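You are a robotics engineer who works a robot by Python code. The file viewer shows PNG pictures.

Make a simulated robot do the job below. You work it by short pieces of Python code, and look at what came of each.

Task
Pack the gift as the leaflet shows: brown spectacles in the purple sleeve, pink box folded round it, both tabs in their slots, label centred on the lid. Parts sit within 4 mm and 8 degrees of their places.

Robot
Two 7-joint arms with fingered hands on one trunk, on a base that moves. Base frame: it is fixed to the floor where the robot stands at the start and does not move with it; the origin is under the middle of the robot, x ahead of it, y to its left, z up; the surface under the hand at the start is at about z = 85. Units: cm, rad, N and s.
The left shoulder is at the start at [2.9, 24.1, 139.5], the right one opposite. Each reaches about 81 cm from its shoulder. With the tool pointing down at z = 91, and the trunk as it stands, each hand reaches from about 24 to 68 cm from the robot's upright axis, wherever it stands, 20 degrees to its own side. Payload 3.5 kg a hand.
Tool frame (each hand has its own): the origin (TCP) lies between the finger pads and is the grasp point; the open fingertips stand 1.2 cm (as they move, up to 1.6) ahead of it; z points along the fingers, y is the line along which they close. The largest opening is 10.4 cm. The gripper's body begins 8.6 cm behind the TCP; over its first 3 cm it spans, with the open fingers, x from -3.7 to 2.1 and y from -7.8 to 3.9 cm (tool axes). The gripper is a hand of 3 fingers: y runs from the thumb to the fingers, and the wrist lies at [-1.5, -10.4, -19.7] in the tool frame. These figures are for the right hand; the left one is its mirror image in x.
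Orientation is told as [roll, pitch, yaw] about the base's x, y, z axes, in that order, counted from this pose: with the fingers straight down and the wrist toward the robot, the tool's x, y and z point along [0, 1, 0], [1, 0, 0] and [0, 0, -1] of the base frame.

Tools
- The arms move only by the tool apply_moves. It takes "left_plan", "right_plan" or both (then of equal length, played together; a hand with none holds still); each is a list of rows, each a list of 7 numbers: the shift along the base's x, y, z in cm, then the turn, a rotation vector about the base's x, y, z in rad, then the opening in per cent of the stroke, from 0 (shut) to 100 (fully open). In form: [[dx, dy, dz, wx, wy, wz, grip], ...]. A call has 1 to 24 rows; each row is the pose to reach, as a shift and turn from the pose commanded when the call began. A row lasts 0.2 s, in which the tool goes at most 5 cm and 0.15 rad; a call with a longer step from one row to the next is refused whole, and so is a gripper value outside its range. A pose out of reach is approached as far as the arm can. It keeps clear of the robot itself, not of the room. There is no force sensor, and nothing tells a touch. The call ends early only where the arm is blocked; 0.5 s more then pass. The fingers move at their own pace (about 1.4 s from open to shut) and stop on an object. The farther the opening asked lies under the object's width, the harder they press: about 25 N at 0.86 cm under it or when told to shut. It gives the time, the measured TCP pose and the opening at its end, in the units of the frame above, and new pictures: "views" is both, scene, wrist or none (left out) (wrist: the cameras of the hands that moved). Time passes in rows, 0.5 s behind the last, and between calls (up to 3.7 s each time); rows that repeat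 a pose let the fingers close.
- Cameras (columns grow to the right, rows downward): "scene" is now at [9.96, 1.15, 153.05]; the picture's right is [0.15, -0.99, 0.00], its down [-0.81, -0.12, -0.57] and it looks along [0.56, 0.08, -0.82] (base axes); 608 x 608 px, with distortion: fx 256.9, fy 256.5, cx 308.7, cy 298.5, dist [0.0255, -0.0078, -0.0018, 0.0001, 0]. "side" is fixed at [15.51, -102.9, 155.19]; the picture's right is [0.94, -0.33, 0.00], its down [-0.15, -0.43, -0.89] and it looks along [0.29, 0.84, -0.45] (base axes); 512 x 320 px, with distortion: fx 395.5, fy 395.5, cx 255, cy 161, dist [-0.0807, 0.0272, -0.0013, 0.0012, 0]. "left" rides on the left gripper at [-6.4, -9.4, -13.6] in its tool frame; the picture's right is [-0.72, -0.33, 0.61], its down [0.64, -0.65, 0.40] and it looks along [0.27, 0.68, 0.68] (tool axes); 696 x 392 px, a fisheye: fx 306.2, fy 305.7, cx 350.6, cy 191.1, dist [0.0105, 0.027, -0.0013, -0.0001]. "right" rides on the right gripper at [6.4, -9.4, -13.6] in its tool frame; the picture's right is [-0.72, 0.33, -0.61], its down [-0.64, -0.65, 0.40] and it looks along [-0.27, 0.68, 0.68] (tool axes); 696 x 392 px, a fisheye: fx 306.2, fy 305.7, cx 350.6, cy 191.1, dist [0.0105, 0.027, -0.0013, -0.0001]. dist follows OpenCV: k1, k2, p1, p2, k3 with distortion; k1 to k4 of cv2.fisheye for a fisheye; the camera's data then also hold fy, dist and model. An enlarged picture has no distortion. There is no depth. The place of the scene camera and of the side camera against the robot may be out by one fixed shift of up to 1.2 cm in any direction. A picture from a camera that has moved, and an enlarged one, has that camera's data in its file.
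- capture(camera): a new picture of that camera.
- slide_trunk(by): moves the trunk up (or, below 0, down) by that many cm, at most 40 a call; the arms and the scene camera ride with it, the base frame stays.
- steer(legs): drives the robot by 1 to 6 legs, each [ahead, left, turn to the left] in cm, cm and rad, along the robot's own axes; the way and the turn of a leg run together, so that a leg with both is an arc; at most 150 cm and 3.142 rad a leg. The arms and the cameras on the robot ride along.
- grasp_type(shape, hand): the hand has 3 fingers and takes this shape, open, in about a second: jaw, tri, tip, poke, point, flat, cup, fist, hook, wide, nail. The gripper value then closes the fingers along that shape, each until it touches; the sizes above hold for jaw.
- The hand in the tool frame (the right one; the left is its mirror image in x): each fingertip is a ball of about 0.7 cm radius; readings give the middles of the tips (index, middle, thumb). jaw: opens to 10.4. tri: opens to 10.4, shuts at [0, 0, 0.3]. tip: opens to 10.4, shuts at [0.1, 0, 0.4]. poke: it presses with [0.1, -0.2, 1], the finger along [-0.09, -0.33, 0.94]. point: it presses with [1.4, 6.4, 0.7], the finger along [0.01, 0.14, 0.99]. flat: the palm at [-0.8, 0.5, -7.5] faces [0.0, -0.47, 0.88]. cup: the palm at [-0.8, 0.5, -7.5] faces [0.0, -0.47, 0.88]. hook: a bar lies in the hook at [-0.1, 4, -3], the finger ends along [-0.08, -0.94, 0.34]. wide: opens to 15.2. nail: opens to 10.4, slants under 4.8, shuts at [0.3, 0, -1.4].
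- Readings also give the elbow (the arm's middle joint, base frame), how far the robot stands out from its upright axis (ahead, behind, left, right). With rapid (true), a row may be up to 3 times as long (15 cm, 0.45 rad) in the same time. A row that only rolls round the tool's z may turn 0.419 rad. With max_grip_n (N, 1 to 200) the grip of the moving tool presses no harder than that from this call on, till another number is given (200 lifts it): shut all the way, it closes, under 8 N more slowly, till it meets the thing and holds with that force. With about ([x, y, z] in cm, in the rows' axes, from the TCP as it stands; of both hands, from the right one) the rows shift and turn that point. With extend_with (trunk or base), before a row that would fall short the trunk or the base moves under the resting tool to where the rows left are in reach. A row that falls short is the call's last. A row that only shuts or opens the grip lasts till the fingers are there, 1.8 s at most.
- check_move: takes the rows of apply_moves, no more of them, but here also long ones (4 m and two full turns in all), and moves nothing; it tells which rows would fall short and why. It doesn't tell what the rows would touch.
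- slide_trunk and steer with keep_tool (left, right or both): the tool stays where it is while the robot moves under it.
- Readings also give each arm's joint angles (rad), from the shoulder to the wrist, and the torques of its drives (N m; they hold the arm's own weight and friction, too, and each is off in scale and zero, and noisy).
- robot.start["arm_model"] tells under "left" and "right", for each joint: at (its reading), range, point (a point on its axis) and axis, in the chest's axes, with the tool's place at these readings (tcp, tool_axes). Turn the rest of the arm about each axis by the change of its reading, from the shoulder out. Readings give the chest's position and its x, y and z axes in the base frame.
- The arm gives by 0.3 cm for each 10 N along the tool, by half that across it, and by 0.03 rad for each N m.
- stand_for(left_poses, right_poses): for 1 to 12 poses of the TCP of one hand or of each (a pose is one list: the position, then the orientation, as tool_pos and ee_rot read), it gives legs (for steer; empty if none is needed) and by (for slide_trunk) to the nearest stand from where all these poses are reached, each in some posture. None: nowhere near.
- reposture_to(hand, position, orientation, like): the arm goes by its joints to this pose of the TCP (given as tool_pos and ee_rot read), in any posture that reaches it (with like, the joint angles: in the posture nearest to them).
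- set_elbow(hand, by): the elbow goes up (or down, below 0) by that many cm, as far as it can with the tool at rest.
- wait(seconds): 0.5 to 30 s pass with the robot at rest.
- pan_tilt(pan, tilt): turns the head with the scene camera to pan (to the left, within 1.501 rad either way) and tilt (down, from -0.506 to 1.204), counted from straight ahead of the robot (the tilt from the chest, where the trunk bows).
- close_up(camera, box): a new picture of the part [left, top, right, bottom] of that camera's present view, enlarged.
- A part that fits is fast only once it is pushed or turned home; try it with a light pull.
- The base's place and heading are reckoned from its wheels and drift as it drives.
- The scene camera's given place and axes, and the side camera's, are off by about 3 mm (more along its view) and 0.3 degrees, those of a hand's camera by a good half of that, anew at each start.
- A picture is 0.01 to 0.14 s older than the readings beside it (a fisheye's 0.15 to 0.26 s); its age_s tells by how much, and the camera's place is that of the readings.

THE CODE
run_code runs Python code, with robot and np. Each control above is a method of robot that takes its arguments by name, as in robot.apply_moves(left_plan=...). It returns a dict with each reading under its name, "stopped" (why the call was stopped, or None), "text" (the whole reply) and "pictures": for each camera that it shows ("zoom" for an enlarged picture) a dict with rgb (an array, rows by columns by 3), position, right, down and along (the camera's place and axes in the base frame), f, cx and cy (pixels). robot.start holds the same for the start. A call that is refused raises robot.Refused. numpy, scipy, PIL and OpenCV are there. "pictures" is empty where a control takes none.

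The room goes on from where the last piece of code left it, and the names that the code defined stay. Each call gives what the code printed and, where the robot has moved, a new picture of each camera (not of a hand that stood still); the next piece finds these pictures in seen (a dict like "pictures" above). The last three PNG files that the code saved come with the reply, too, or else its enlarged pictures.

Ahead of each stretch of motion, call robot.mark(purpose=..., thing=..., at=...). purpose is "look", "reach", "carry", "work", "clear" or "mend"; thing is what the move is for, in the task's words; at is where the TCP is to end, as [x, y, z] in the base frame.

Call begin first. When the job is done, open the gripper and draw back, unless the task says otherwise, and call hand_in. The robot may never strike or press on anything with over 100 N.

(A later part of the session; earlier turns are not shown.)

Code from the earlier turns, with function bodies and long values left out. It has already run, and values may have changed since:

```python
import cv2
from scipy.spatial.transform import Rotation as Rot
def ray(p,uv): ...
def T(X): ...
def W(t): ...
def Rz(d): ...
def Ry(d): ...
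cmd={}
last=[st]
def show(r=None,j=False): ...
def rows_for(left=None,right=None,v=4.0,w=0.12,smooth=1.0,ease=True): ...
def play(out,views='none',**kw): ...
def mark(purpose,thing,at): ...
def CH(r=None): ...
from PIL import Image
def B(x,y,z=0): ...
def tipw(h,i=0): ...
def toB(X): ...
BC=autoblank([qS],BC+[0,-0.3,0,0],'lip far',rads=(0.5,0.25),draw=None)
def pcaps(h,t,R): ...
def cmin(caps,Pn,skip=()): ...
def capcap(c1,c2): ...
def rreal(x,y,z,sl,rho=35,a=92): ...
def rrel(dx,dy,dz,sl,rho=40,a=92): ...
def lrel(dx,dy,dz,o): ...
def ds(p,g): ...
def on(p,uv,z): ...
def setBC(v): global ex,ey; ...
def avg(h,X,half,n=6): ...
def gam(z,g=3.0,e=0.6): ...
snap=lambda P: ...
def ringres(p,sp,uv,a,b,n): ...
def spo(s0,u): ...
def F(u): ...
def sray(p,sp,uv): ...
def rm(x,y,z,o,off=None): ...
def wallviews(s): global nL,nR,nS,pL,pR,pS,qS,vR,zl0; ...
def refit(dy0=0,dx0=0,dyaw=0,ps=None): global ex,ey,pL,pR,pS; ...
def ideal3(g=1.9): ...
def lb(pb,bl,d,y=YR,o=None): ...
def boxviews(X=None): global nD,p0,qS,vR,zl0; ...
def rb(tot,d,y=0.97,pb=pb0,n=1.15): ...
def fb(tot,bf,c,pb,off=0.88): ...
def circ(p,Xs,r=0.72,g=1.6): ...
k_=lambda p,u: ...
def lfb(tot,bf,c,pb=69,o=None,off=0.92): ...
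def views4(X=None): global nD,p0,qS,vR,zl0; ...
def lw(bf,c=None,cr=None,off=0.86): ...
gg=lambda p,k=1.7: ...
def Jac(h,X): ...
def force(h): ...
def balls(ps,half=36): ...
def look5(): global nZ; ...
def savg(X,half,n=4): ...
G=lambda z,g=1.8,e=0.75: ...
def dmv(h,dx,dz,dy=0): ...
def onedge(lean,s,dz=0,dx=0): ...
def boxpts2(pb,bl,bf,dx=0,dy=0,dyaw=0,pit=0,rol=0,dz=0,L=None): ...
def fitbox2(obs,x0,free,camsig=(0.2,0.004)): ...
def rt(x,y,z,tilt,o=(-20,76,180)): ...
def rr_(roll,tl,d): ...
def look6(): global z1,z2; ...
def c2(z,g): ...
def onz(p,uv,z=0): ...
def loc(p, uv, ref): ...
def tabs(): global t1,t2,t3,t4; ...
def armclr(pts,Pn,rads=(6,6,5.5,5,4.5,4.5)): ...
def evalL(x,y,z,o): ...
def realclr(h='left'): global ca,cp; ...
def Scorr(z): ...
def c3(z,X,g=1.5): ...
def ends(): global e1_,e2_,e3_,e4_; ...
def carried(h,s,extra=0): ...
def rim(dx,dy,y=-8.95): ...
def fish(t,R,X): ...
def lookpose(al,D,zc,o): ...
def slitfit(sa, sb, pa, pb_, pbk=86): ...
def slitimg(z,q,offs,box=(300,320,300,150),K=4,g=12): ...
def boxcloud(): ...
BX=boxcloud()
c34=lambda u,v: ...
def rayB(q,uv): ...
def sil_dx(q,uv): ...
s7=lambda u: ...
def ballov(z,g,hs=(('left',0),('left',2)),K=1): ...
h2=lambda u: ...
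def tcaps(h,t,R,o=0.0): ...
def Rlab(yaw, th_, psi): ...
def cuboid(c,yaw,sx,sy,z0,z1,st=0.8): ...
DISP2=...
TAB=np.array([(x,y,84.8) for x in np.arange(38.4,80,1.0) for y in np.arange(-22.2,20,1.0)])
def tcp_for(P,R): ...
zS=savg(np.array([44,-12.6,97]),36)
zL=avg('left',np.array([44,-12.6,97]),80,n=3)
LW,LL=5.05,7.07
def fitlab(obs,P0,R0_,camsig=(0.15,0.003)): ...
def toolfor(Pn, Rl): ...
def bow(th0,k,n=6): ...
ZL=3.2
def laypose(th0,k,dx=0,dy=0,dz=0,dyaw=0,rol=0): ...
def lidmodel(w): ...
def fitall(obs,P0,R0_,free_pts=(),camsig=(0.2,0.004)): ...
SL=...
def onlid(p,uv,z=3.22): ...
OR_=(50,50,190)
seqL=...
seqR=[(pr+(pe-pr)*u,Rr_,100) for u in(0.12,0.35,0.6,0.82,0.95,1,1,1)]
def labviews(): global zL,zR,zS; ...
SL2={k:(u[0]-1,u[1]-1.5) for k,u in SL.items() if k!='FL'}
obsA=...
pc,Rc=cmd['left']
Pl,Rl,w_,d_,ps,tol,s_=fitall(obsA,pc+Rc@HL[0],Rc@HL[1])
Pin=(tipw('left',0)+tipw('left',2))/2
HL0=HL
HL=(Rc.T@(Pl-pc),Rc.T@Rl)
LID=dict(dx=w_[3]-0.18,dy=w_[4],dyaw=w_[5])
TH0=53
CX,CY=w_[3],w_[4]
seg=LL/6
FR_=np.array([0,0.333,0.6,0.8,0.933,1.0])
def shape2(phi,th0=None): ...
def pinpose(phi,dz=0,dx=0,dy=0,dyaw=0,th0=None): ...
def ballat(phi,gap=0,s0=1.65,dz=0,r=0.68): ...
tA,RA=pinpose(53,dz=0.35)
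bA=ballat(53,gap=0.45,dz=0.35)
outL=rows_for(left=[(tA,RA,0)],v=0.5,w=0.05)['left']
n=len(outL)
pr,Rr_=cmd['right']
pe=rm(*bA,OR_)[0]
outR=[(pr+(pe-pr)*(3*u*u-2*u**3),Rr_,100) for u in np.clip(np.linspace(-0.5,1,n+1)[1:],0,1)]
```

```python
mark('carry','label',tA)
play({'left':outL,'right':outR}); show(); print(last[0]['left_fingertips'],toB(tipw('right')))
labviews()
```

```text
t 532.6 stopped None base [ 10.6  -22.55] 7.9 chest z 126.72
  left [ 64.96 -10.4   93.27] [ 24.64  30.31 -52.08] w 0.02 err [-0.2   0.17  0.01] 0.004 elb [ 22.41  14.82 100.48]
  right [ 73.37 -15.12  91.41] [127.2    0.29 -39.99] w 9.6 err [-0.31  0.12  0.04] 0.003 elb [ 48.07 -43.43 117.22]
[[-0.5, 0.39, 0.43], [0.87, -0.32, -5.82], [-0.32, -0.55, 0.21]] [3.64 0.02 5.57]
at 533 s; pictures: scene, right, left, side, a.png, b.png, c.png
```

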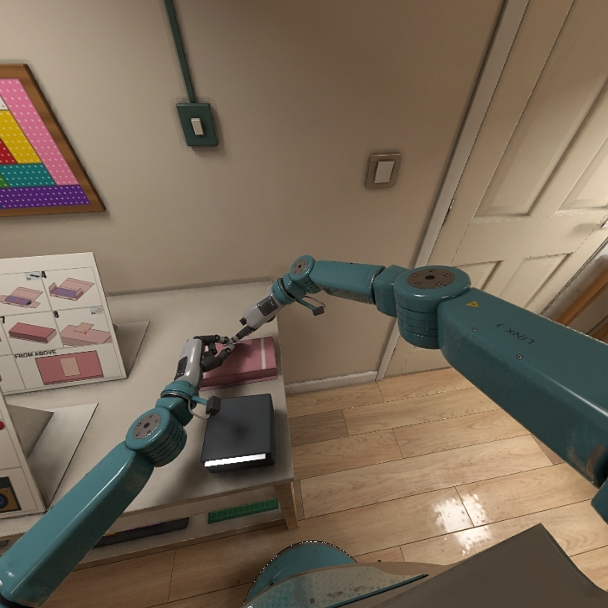

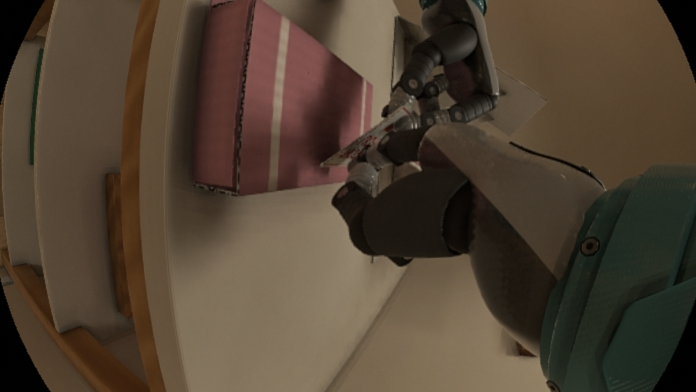

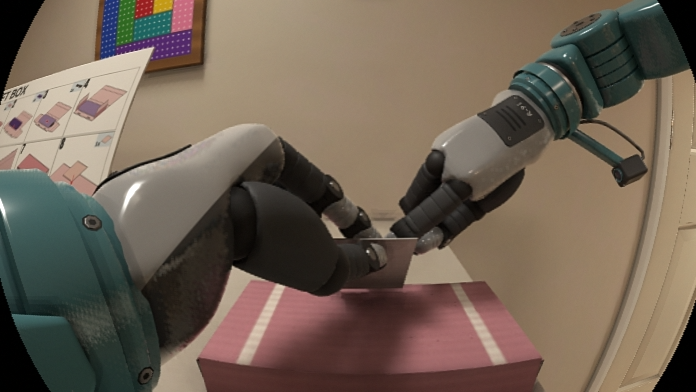

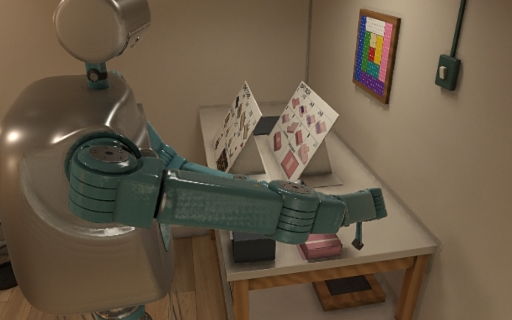

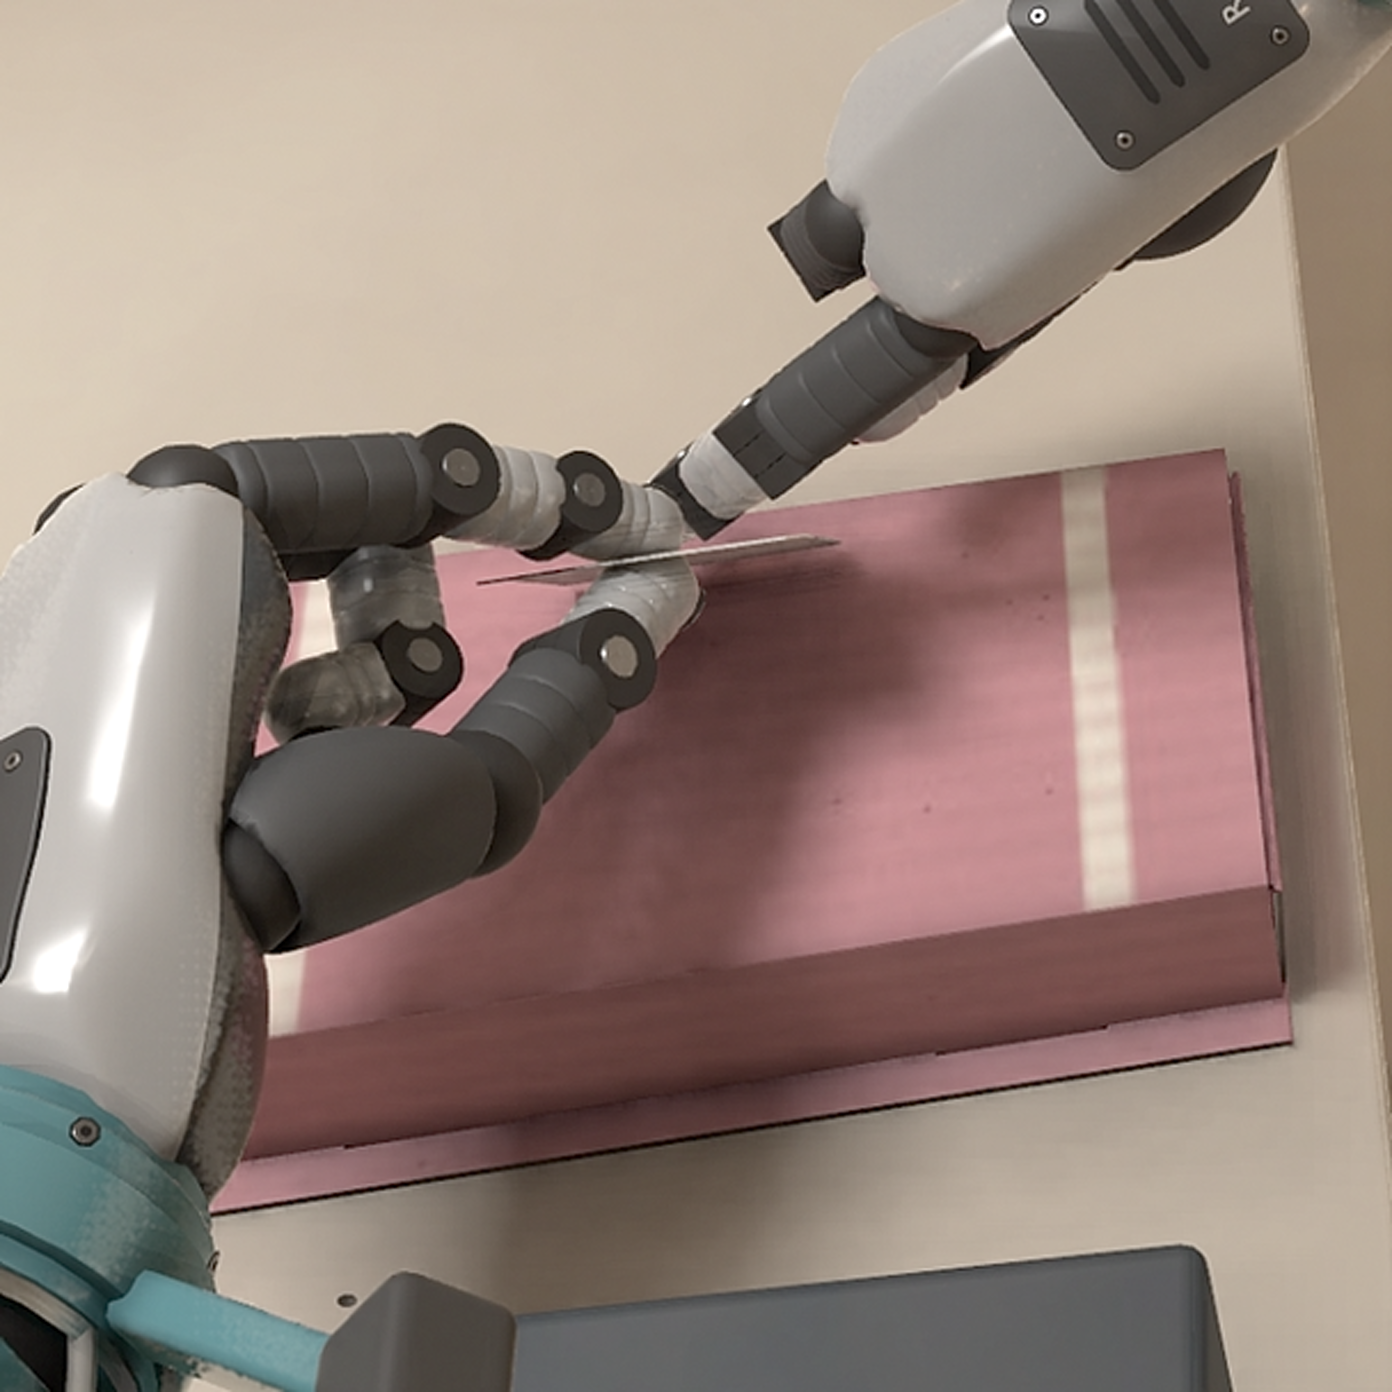

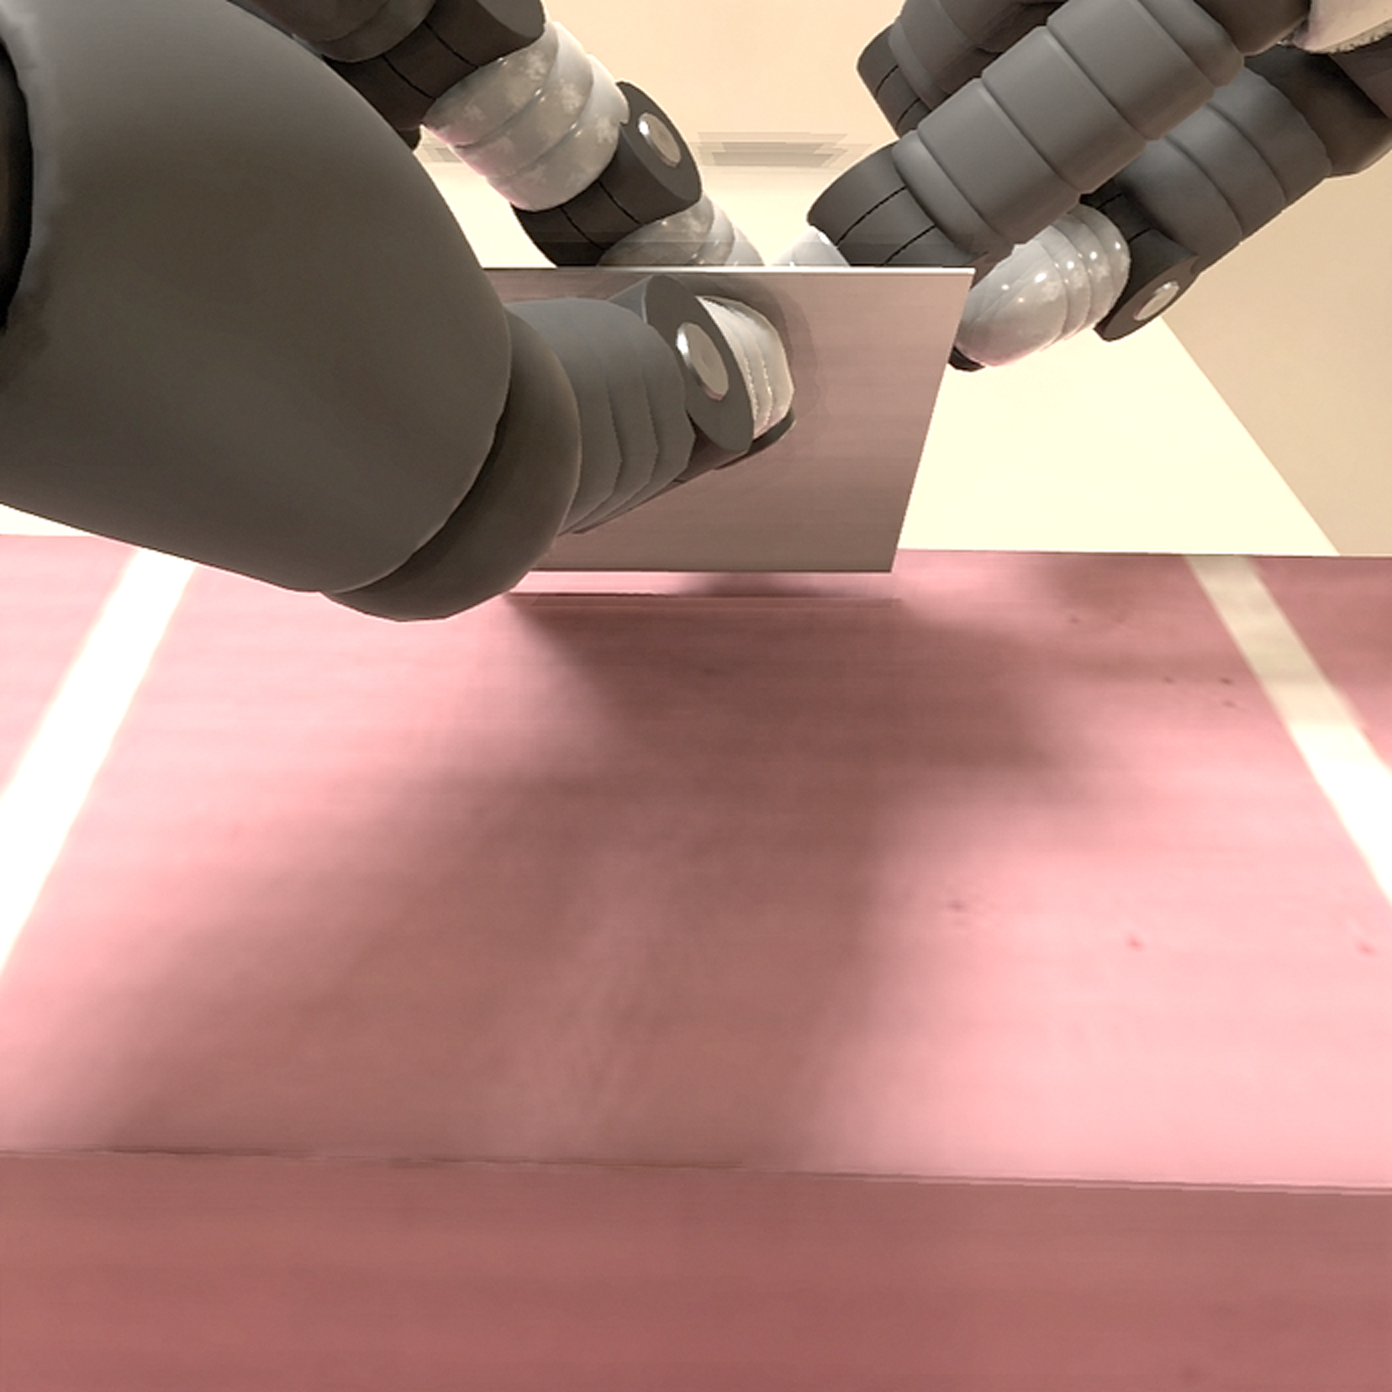

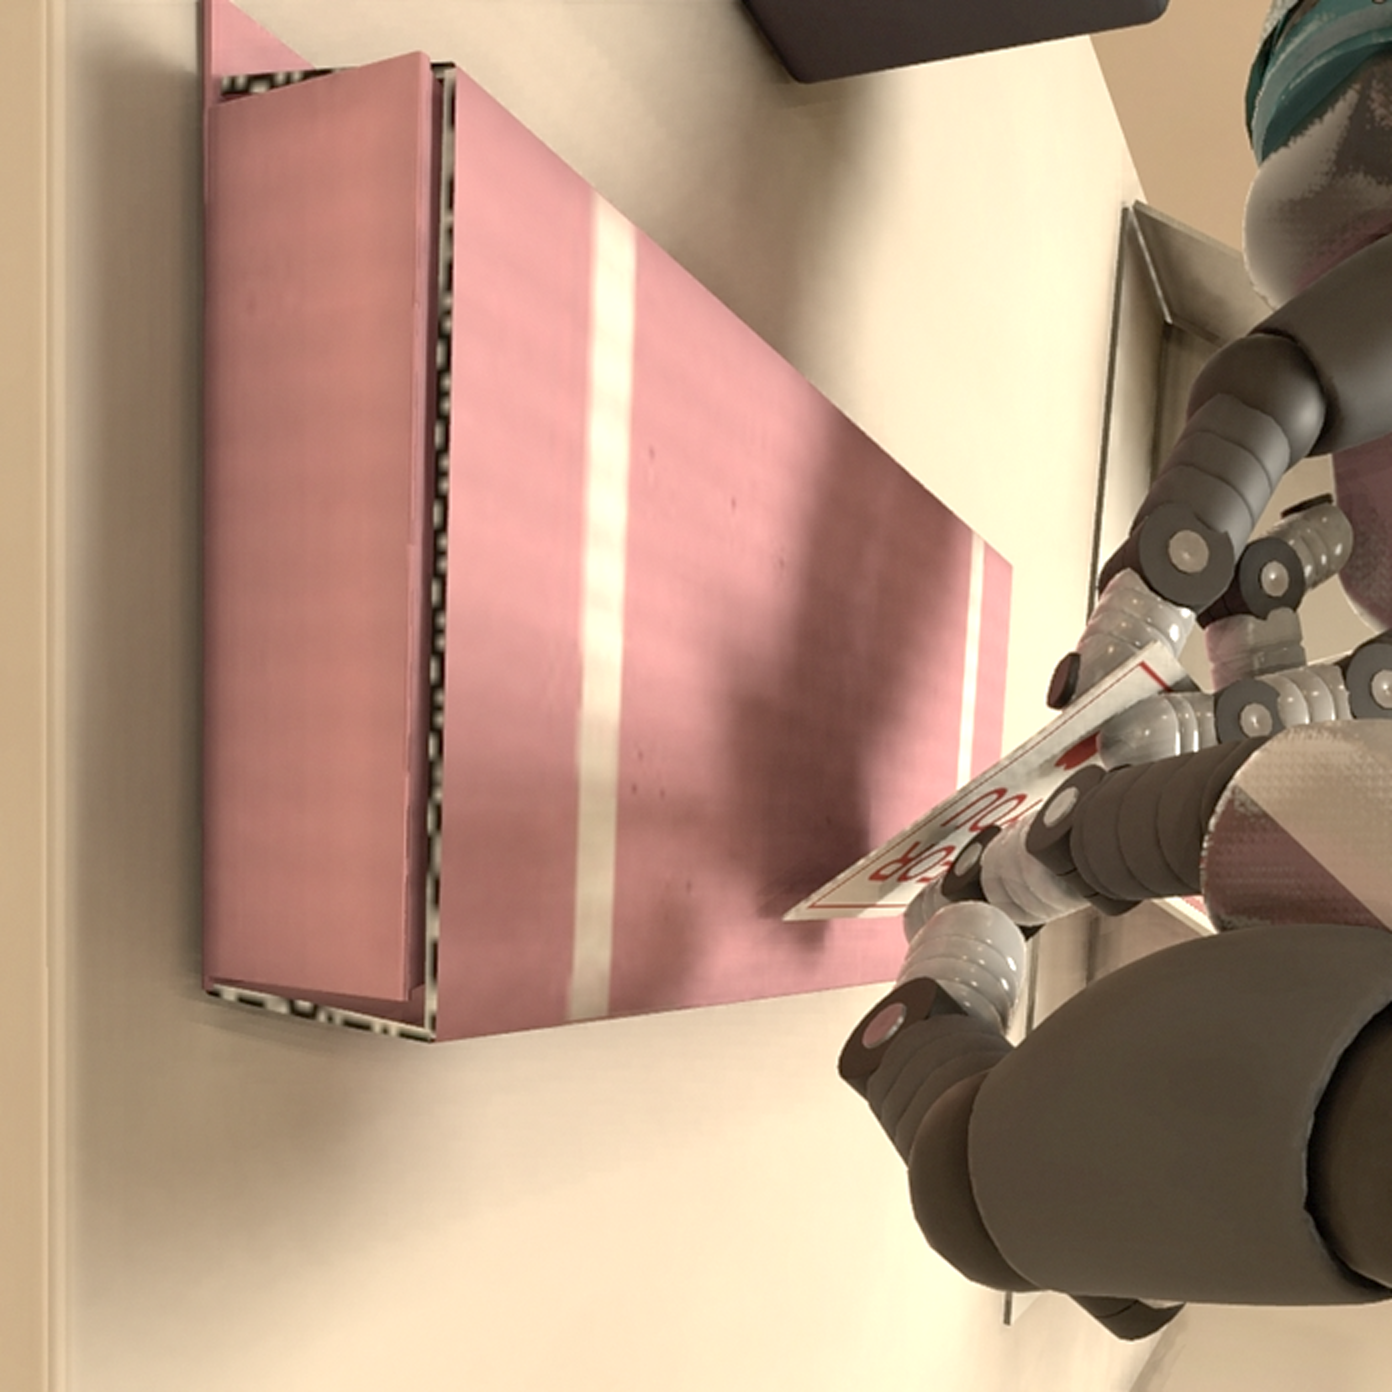

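```python
SL3={k:(u[0]-0.3,u[1]-0.5) for k,u in SL.items() if k not in('FL','flo')}
obsA=[(zS,dict(SL3,nl=(477,584),nr=(812,535),fr=(840,543))),
      (zL,{'bri':(1184,554),'bro':(1249,556),'nr':(974,269),'fr':(891,572)}),
      (zR,{'BR':(435,1042),'FR':(456,64),'FL':(1012,567),'bro':(567,1022),'bri':(608,1017),'fro':(597,189),'fri':(636,227),'fli':(976,531),'flo':(986,541),'fr':(781,920),'nr':(1160,641)})]
# left stripe's back end in the left picture, by extending its edges to the back-edge line
def inter(a,b,c,d):
    a,b,c,d=[np.r_[x,1.] for x in(a,b,c,d)]; p=np.cross(np.cross(a,b),np.cross(c,d)); return tuple(p[:2]/p[2])
bk=((0,534),(1392,557)); obsA[1][1]['blo']=inter((0,790),(137,549),*bk); obsA[1][1]['bli']=inter((0,985),(194,563),*bk)
pc,Rc=cmd['left']
Pl,Rl,w_,d_,ps,tol,s_=fitall(obsA,pc+Rc@HL[0],Rc@HL[1])
print('label ypr vs lid',Rot.from_matrix(Rz(-BC[3]-w_[5])@Rl).as_euler('ZYX',degrees=True).round(1))
print('change in label frame',np.degrees(Rot.from_matrix(HL[1].T@Rc.T@Rl).as_rotvec()))
# right ball in the fitted frame: carry it with the right camera's correction
cR=zR; aR=ps[2]; Mc=np.stack([cR[k] for k in('right','down','along')],1); Ma=np.stack([aR[k] for k in('right','down','along')],1)
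ballW=Ma@Mc.T@(W(tipw('right'))-cR['position'])+aR['position']; print('ball',tol(T(ballW)),'plan',bA-[CX,CY,3.2],'gap to label',(T(ballW)-Pl)@Rl[:,2]-0.68)
Image.fromarray(ballov(zR,2.0,hs=(('right',0),),K=2)[600:1200,600:1300]).save('a.png')
```

```text
max res 0.25 rms 0.046 lid [ 4.85  6.56  7.41  0.26  0.   -0.04] cams [[0.1, 0.22, -0.03], [-0.11, -0.03, -0.1], [-0.02, -0.19, -0.15]]
  nl [-0.8   2.35  6.11]
  nr [-0.66 -2.7   6.03]
  fr [ 3.58 -2.49  0.37]
  fl [3.44 2.56 0.46]
label ypr vs lid [ 2.9 53.1  1.6]
change in label frame [-0.63  0.12  1.65]
ball [ 3.48 -0.18  2.2 ] plan [3.44 0.   2.39] gap to label 0.35877108763175325
at 533 s; pictures: a.png
```

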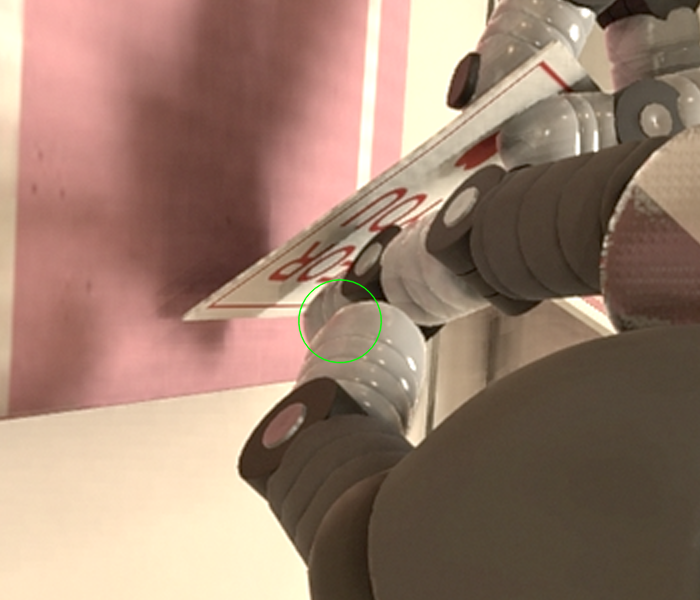

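```python
del obsA[0][1]['nr']
Pl,Rl,w_,d_,ps,tol,s_=fitall(obsA,pc+Rc@HL[0],Rc@HL[1])
print('label ypr vs lid',Rot.from_matrix(Rz(-BC[3]-w_[5])@Rl).as_euler('ZYX',degrees=True).round(1))
print('change in label frame',np.degrees(Rot.from_matrix(HL[1].T@Rc.T@Rl).as_rotvec()))
def ballfit():
    Mc=np.stack([zR[k] for k in('right','down','along')],1); Ma=np.stack([ps[2][k] for k in('right','down','along')],1)
    return T(Ma@Mc.T@(W(tipw('right'))-zR['position'])+ps[2]['position'])
bf=ballfit(); print('ball',tol(bf),'plan',bA-[CX,CY,3.2],'gap to label',(bf-Pl)@Rl[:,2]-0.68)
```

```text
max res 0.06 rms 0.017 lid [4.86 6.57 7.42 0.28 0.   0.06] cams [[-0.04, 0.05, 0.06], [-0.05, 0.18, -0.12], [0.04, -0.22, -0.11]]
  nl [-0.71  2.53  6.03]
  nr [-0.68 -2.52  6.02]
  fr [ 3.59 -2.48  0.38]
  fl [3.55 2.57 0.39]
label ypr vs lid [ 0.4 52.9  0.1]
change in label frame [-0.27 -0.09  0.25]
ball [ 3.48 -0.22  2.22] plan [3.44 0.   2.39] gap to label 0.3554269978522232
at 533 s; pictures: none, as the robot has not moved
```

```python
HL=(Rc.T@(Pl-pc),Rc.T@Rl); CX,CY=w_[3],w_[4]; LID=dict(dx=w_[3]-0.18,dy=w_[4],dyaw=w_[5])
pr,Rr_=cmd['right']; offB=pr-bf
def rball(b,over=0): return (B(*b)+offB-[0,0,over],Rr_,100)
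sl=[pinpose(53,dz=0.2),pinpose(53,dz=0.03)]; sr=[rball(ballat(53,gap=0.2,dz=0.2)),rball(ballat(53,gap=0.0,dz=0.03))]
for phi in(49,43,37,31,26,24):
    sl.append(pinpose(phi)); sr.append(rball(ballat(phi),over=0.05+0.2*(53-phi)/53))
mark('work','label',sr[-1][0])
play({'left':[x+(0,) for x in sl],'right':sr}); show(); print(last[0]['left_fingertips'],toB(tipw('right')))
labviews()
```

```text
t 534.6 stopped None base [ 10.6  -22.55] 7.9 chest z 126.65
  left [ 64.21 -10.5   91.9 ] [ 24.64  30.31 -52.08] w 0.02 err [0.02 0.09 0.03] 0.007 elb [21.31 14.   99.92]
  right [ 72.43 -14.82  90.15] [127.2    0.52 -39.82] w 9.6 err [-0.46  0.21 -0.02] 0.006 elb [ 47.84 -44.49 116.1 ]
[[-0.5, 0.39, 0.43], [0.87, -0.32, -5.82], [-0.32, -0.55, 0.21]] [2.7  0.33 4.34]
at 535 s; pictures: scene, right, left, side, a.png, b.png, c.png
```

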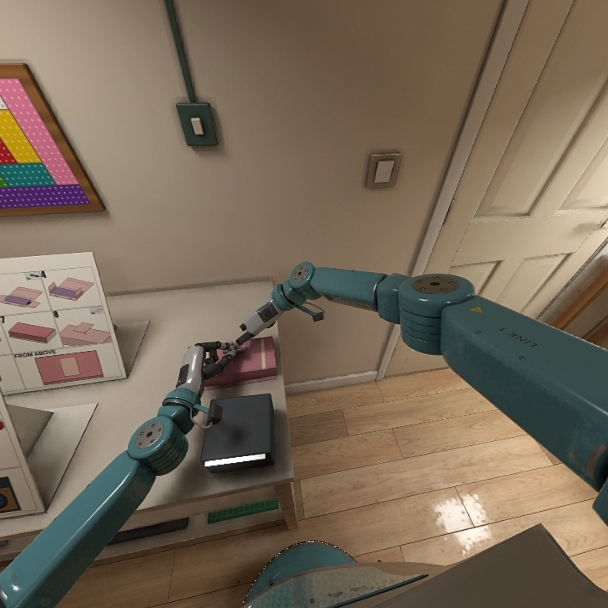

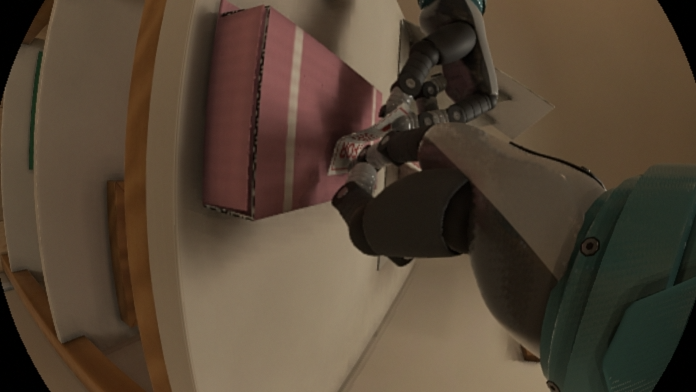

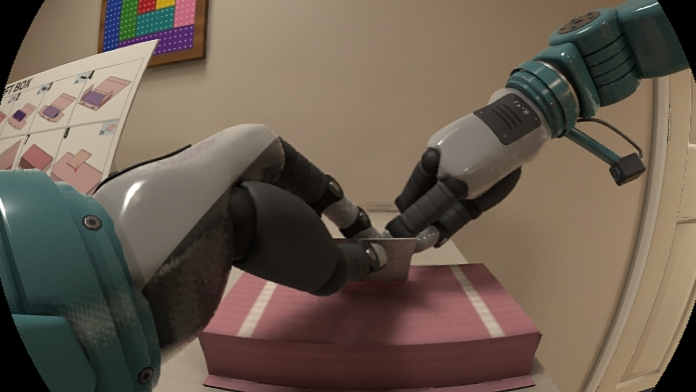

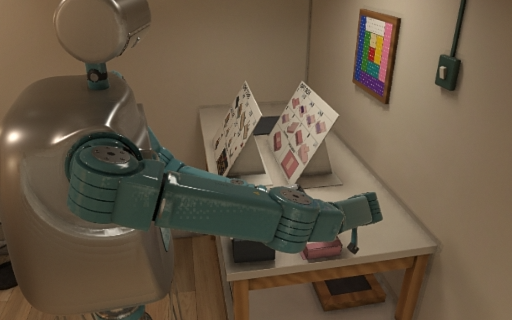

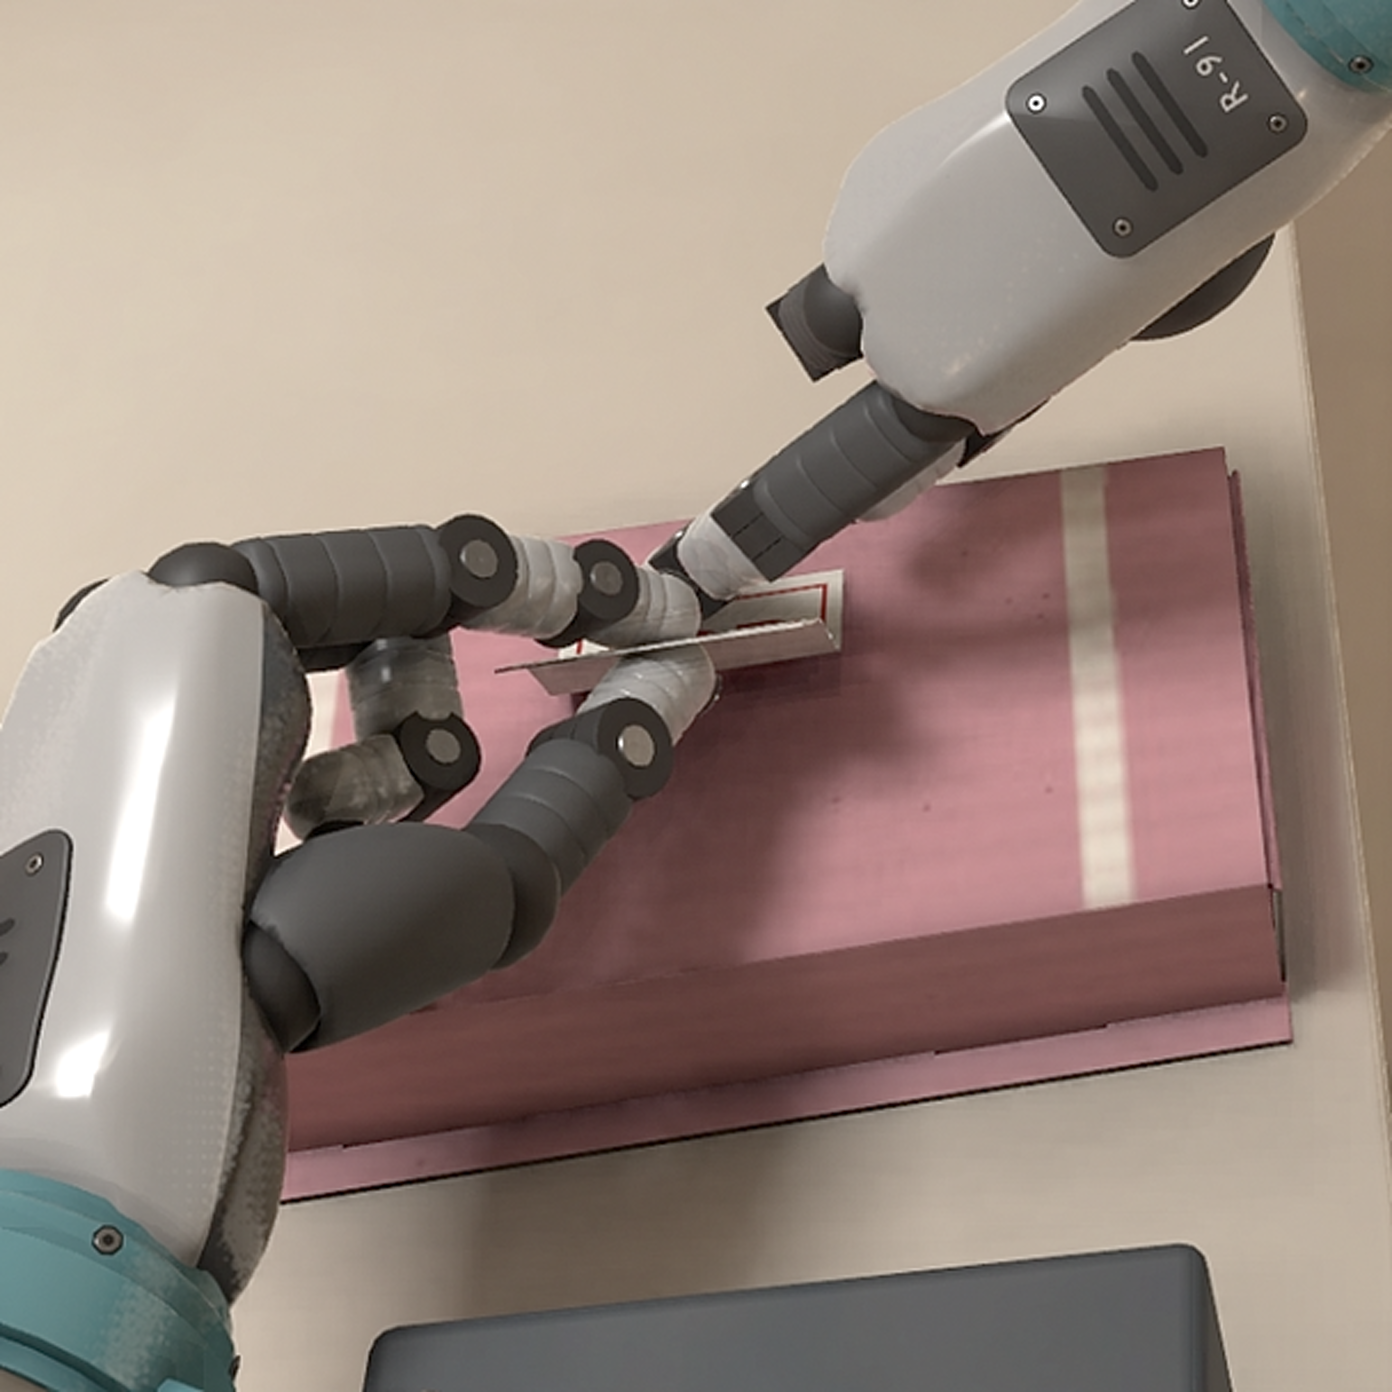

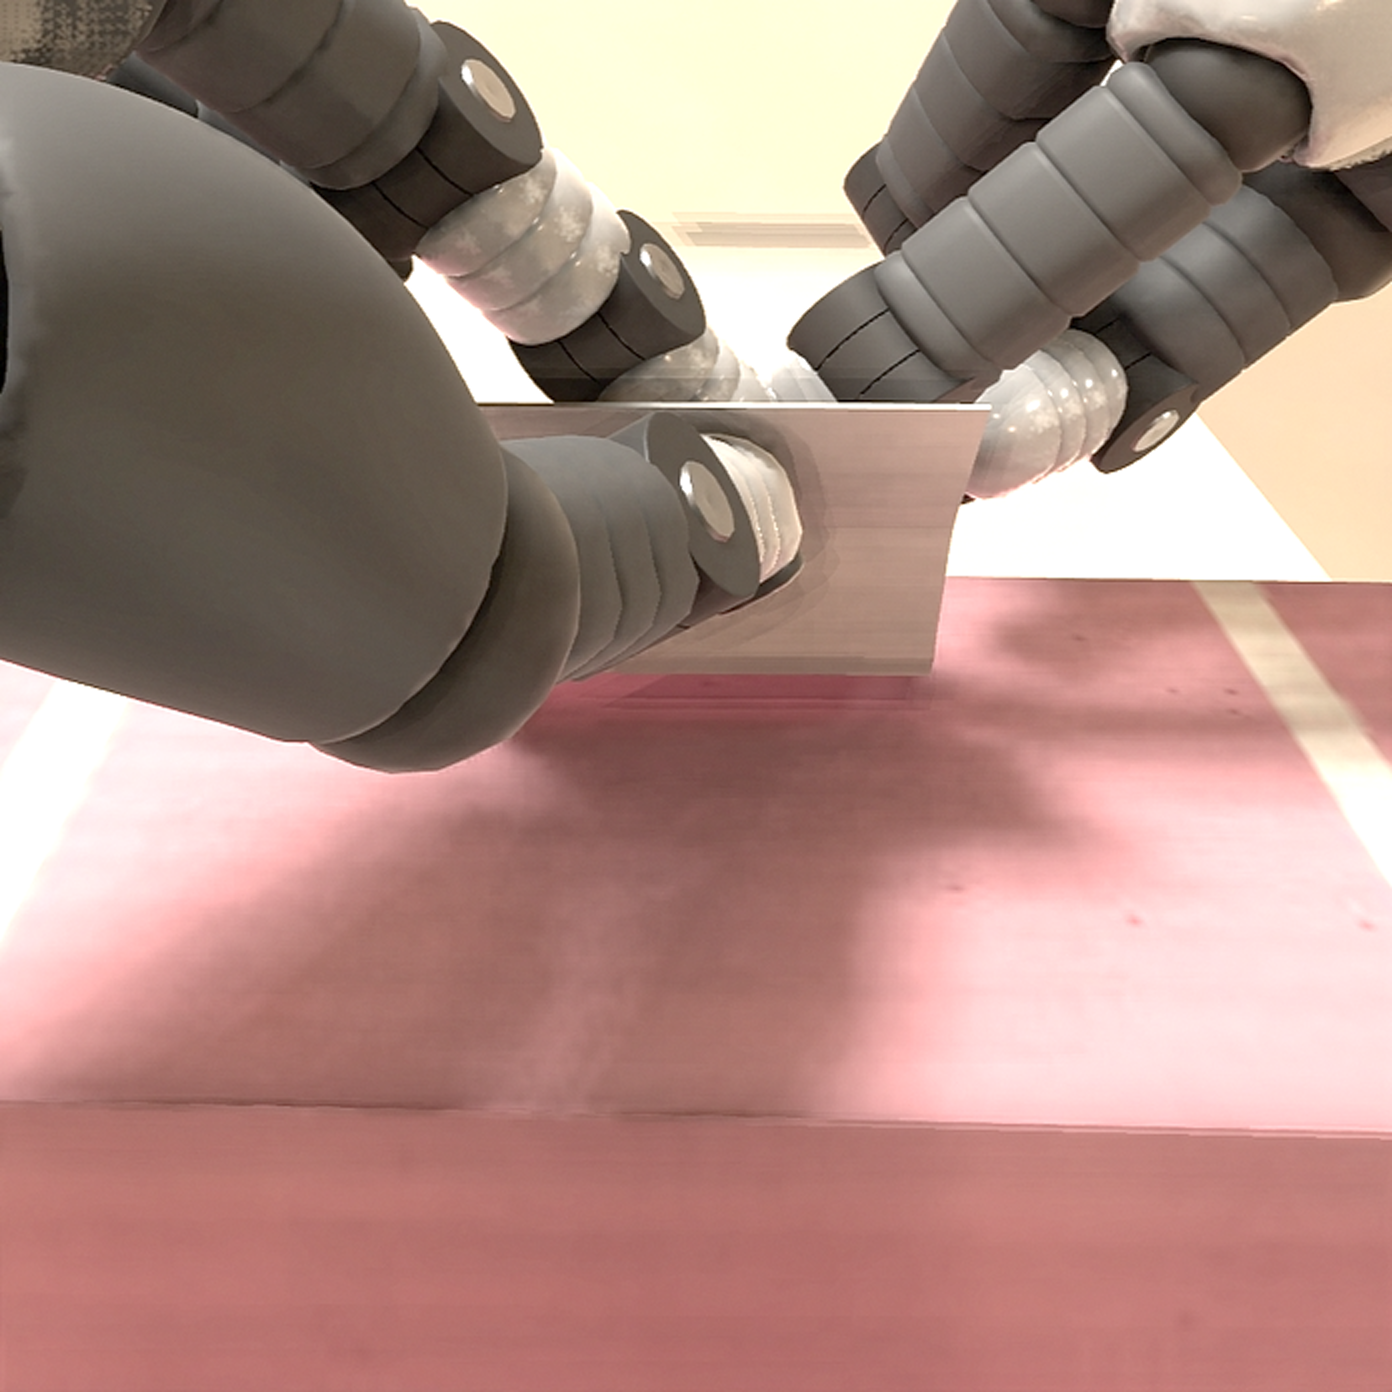

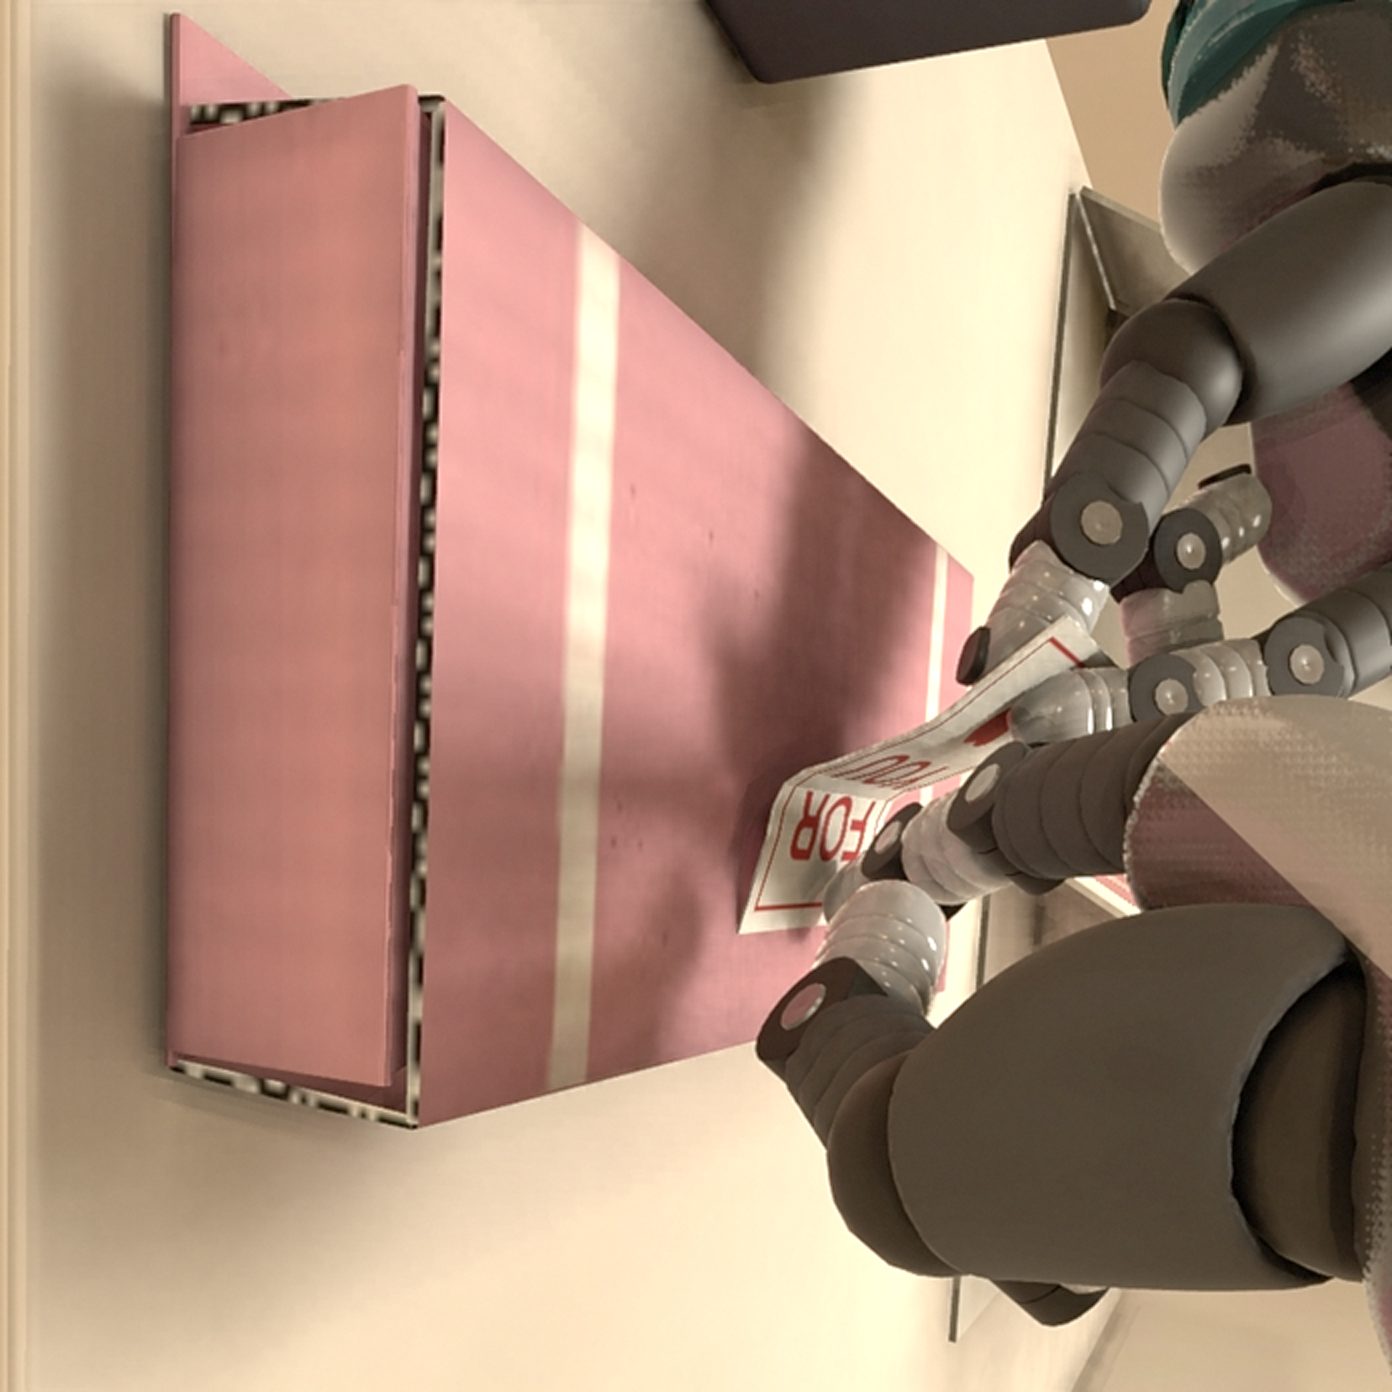

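```python
SL3={k:(u[0]-1,u[1]-1.5) for k,u in SL.items() if k not in('FL','flo','fli')}
obsA=[(zS,dict(SL3,nl=(494,672),fr=(843,569))),
      (zL,{'bri':(1191,580),'bro':(1253,581),'nr':(991,406)}),
      (zR,{'BR':(418,1128),'FR':(445,98),'FL':(973,576),'bro':(548,1092),'bri':(585,1082),'fro':(581,221),'fri':(620,256),'fli':(937,543),'flo':(947,552),'fr':(738,933),'nr':(1068,616)})]
pc,Rc=cmd['left']
Pl,Rl,w_,d_,ps,tol,s_=fitall(obsA,pc+Rc@HL[0],Rc@HL[1],free_pts=('fr',))
bf=ballfit(); print('ball',tol(bf))
def edgeprof(q,uvs,y):
    for uv in uvs:
        o=tol(T(q['position'])); d=tol(T(q['position']+ray(*k_(q,h2(uv)))[0]))-o; print((o+d*(y-o[1])/d[1]).round(2),end=' ')
    print()
edgeprof(ps[2],((738,933),(762,856),(778,795),(790,777),(860,752),(930,717),(1000,667),(1068,616)),tol(d_['fr'])[1])
z=avg('right',B(2,-2,3.8),45,n=4); Image.fromarray(cv2.resize(gam(z,2.2,0.7),(1200,1200),interpolation=cv2.INTER_CUBIC)).save('a.png')
z=savg(B(1.5,0,4),18); Image.fromarray(cv2.resize(gam(z,1.6,0.7),(1200,1200),interpolation=cv2.INTER_CUBIC)).save('b.png')
```

```text
max res 0.04 rms 0.014 lid [4.86 6.58 7.41 0.23 0.01 0.22] cams [[-0.01, 0.02, -0.02], [0.02, 0.14, 0.01], [-0.03, -0.16, -0.16]]
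  nl [-1.62  2.44  4.76]
  nr [-1.52 -2.61  4.75]
  fr [ 3.13 -2.52  0.1 ]
  fl [ 2.63  2.53 -0.89]
ball [2.51 0.14 0.99]
[ 3.12 -2.52  0.09] [ 1.94 -2.52  0.42] [ 1.03 -2.52  0.62] [ 0.75 -2.52  0.8 ] [ 0.36 -2.52  1.87] [-0.16 -2.52  2.89] [-0.86 -2.52  3.85] [-1.54 -2.52  4.74]
at 535 s; pictures: a.png, b.png
```

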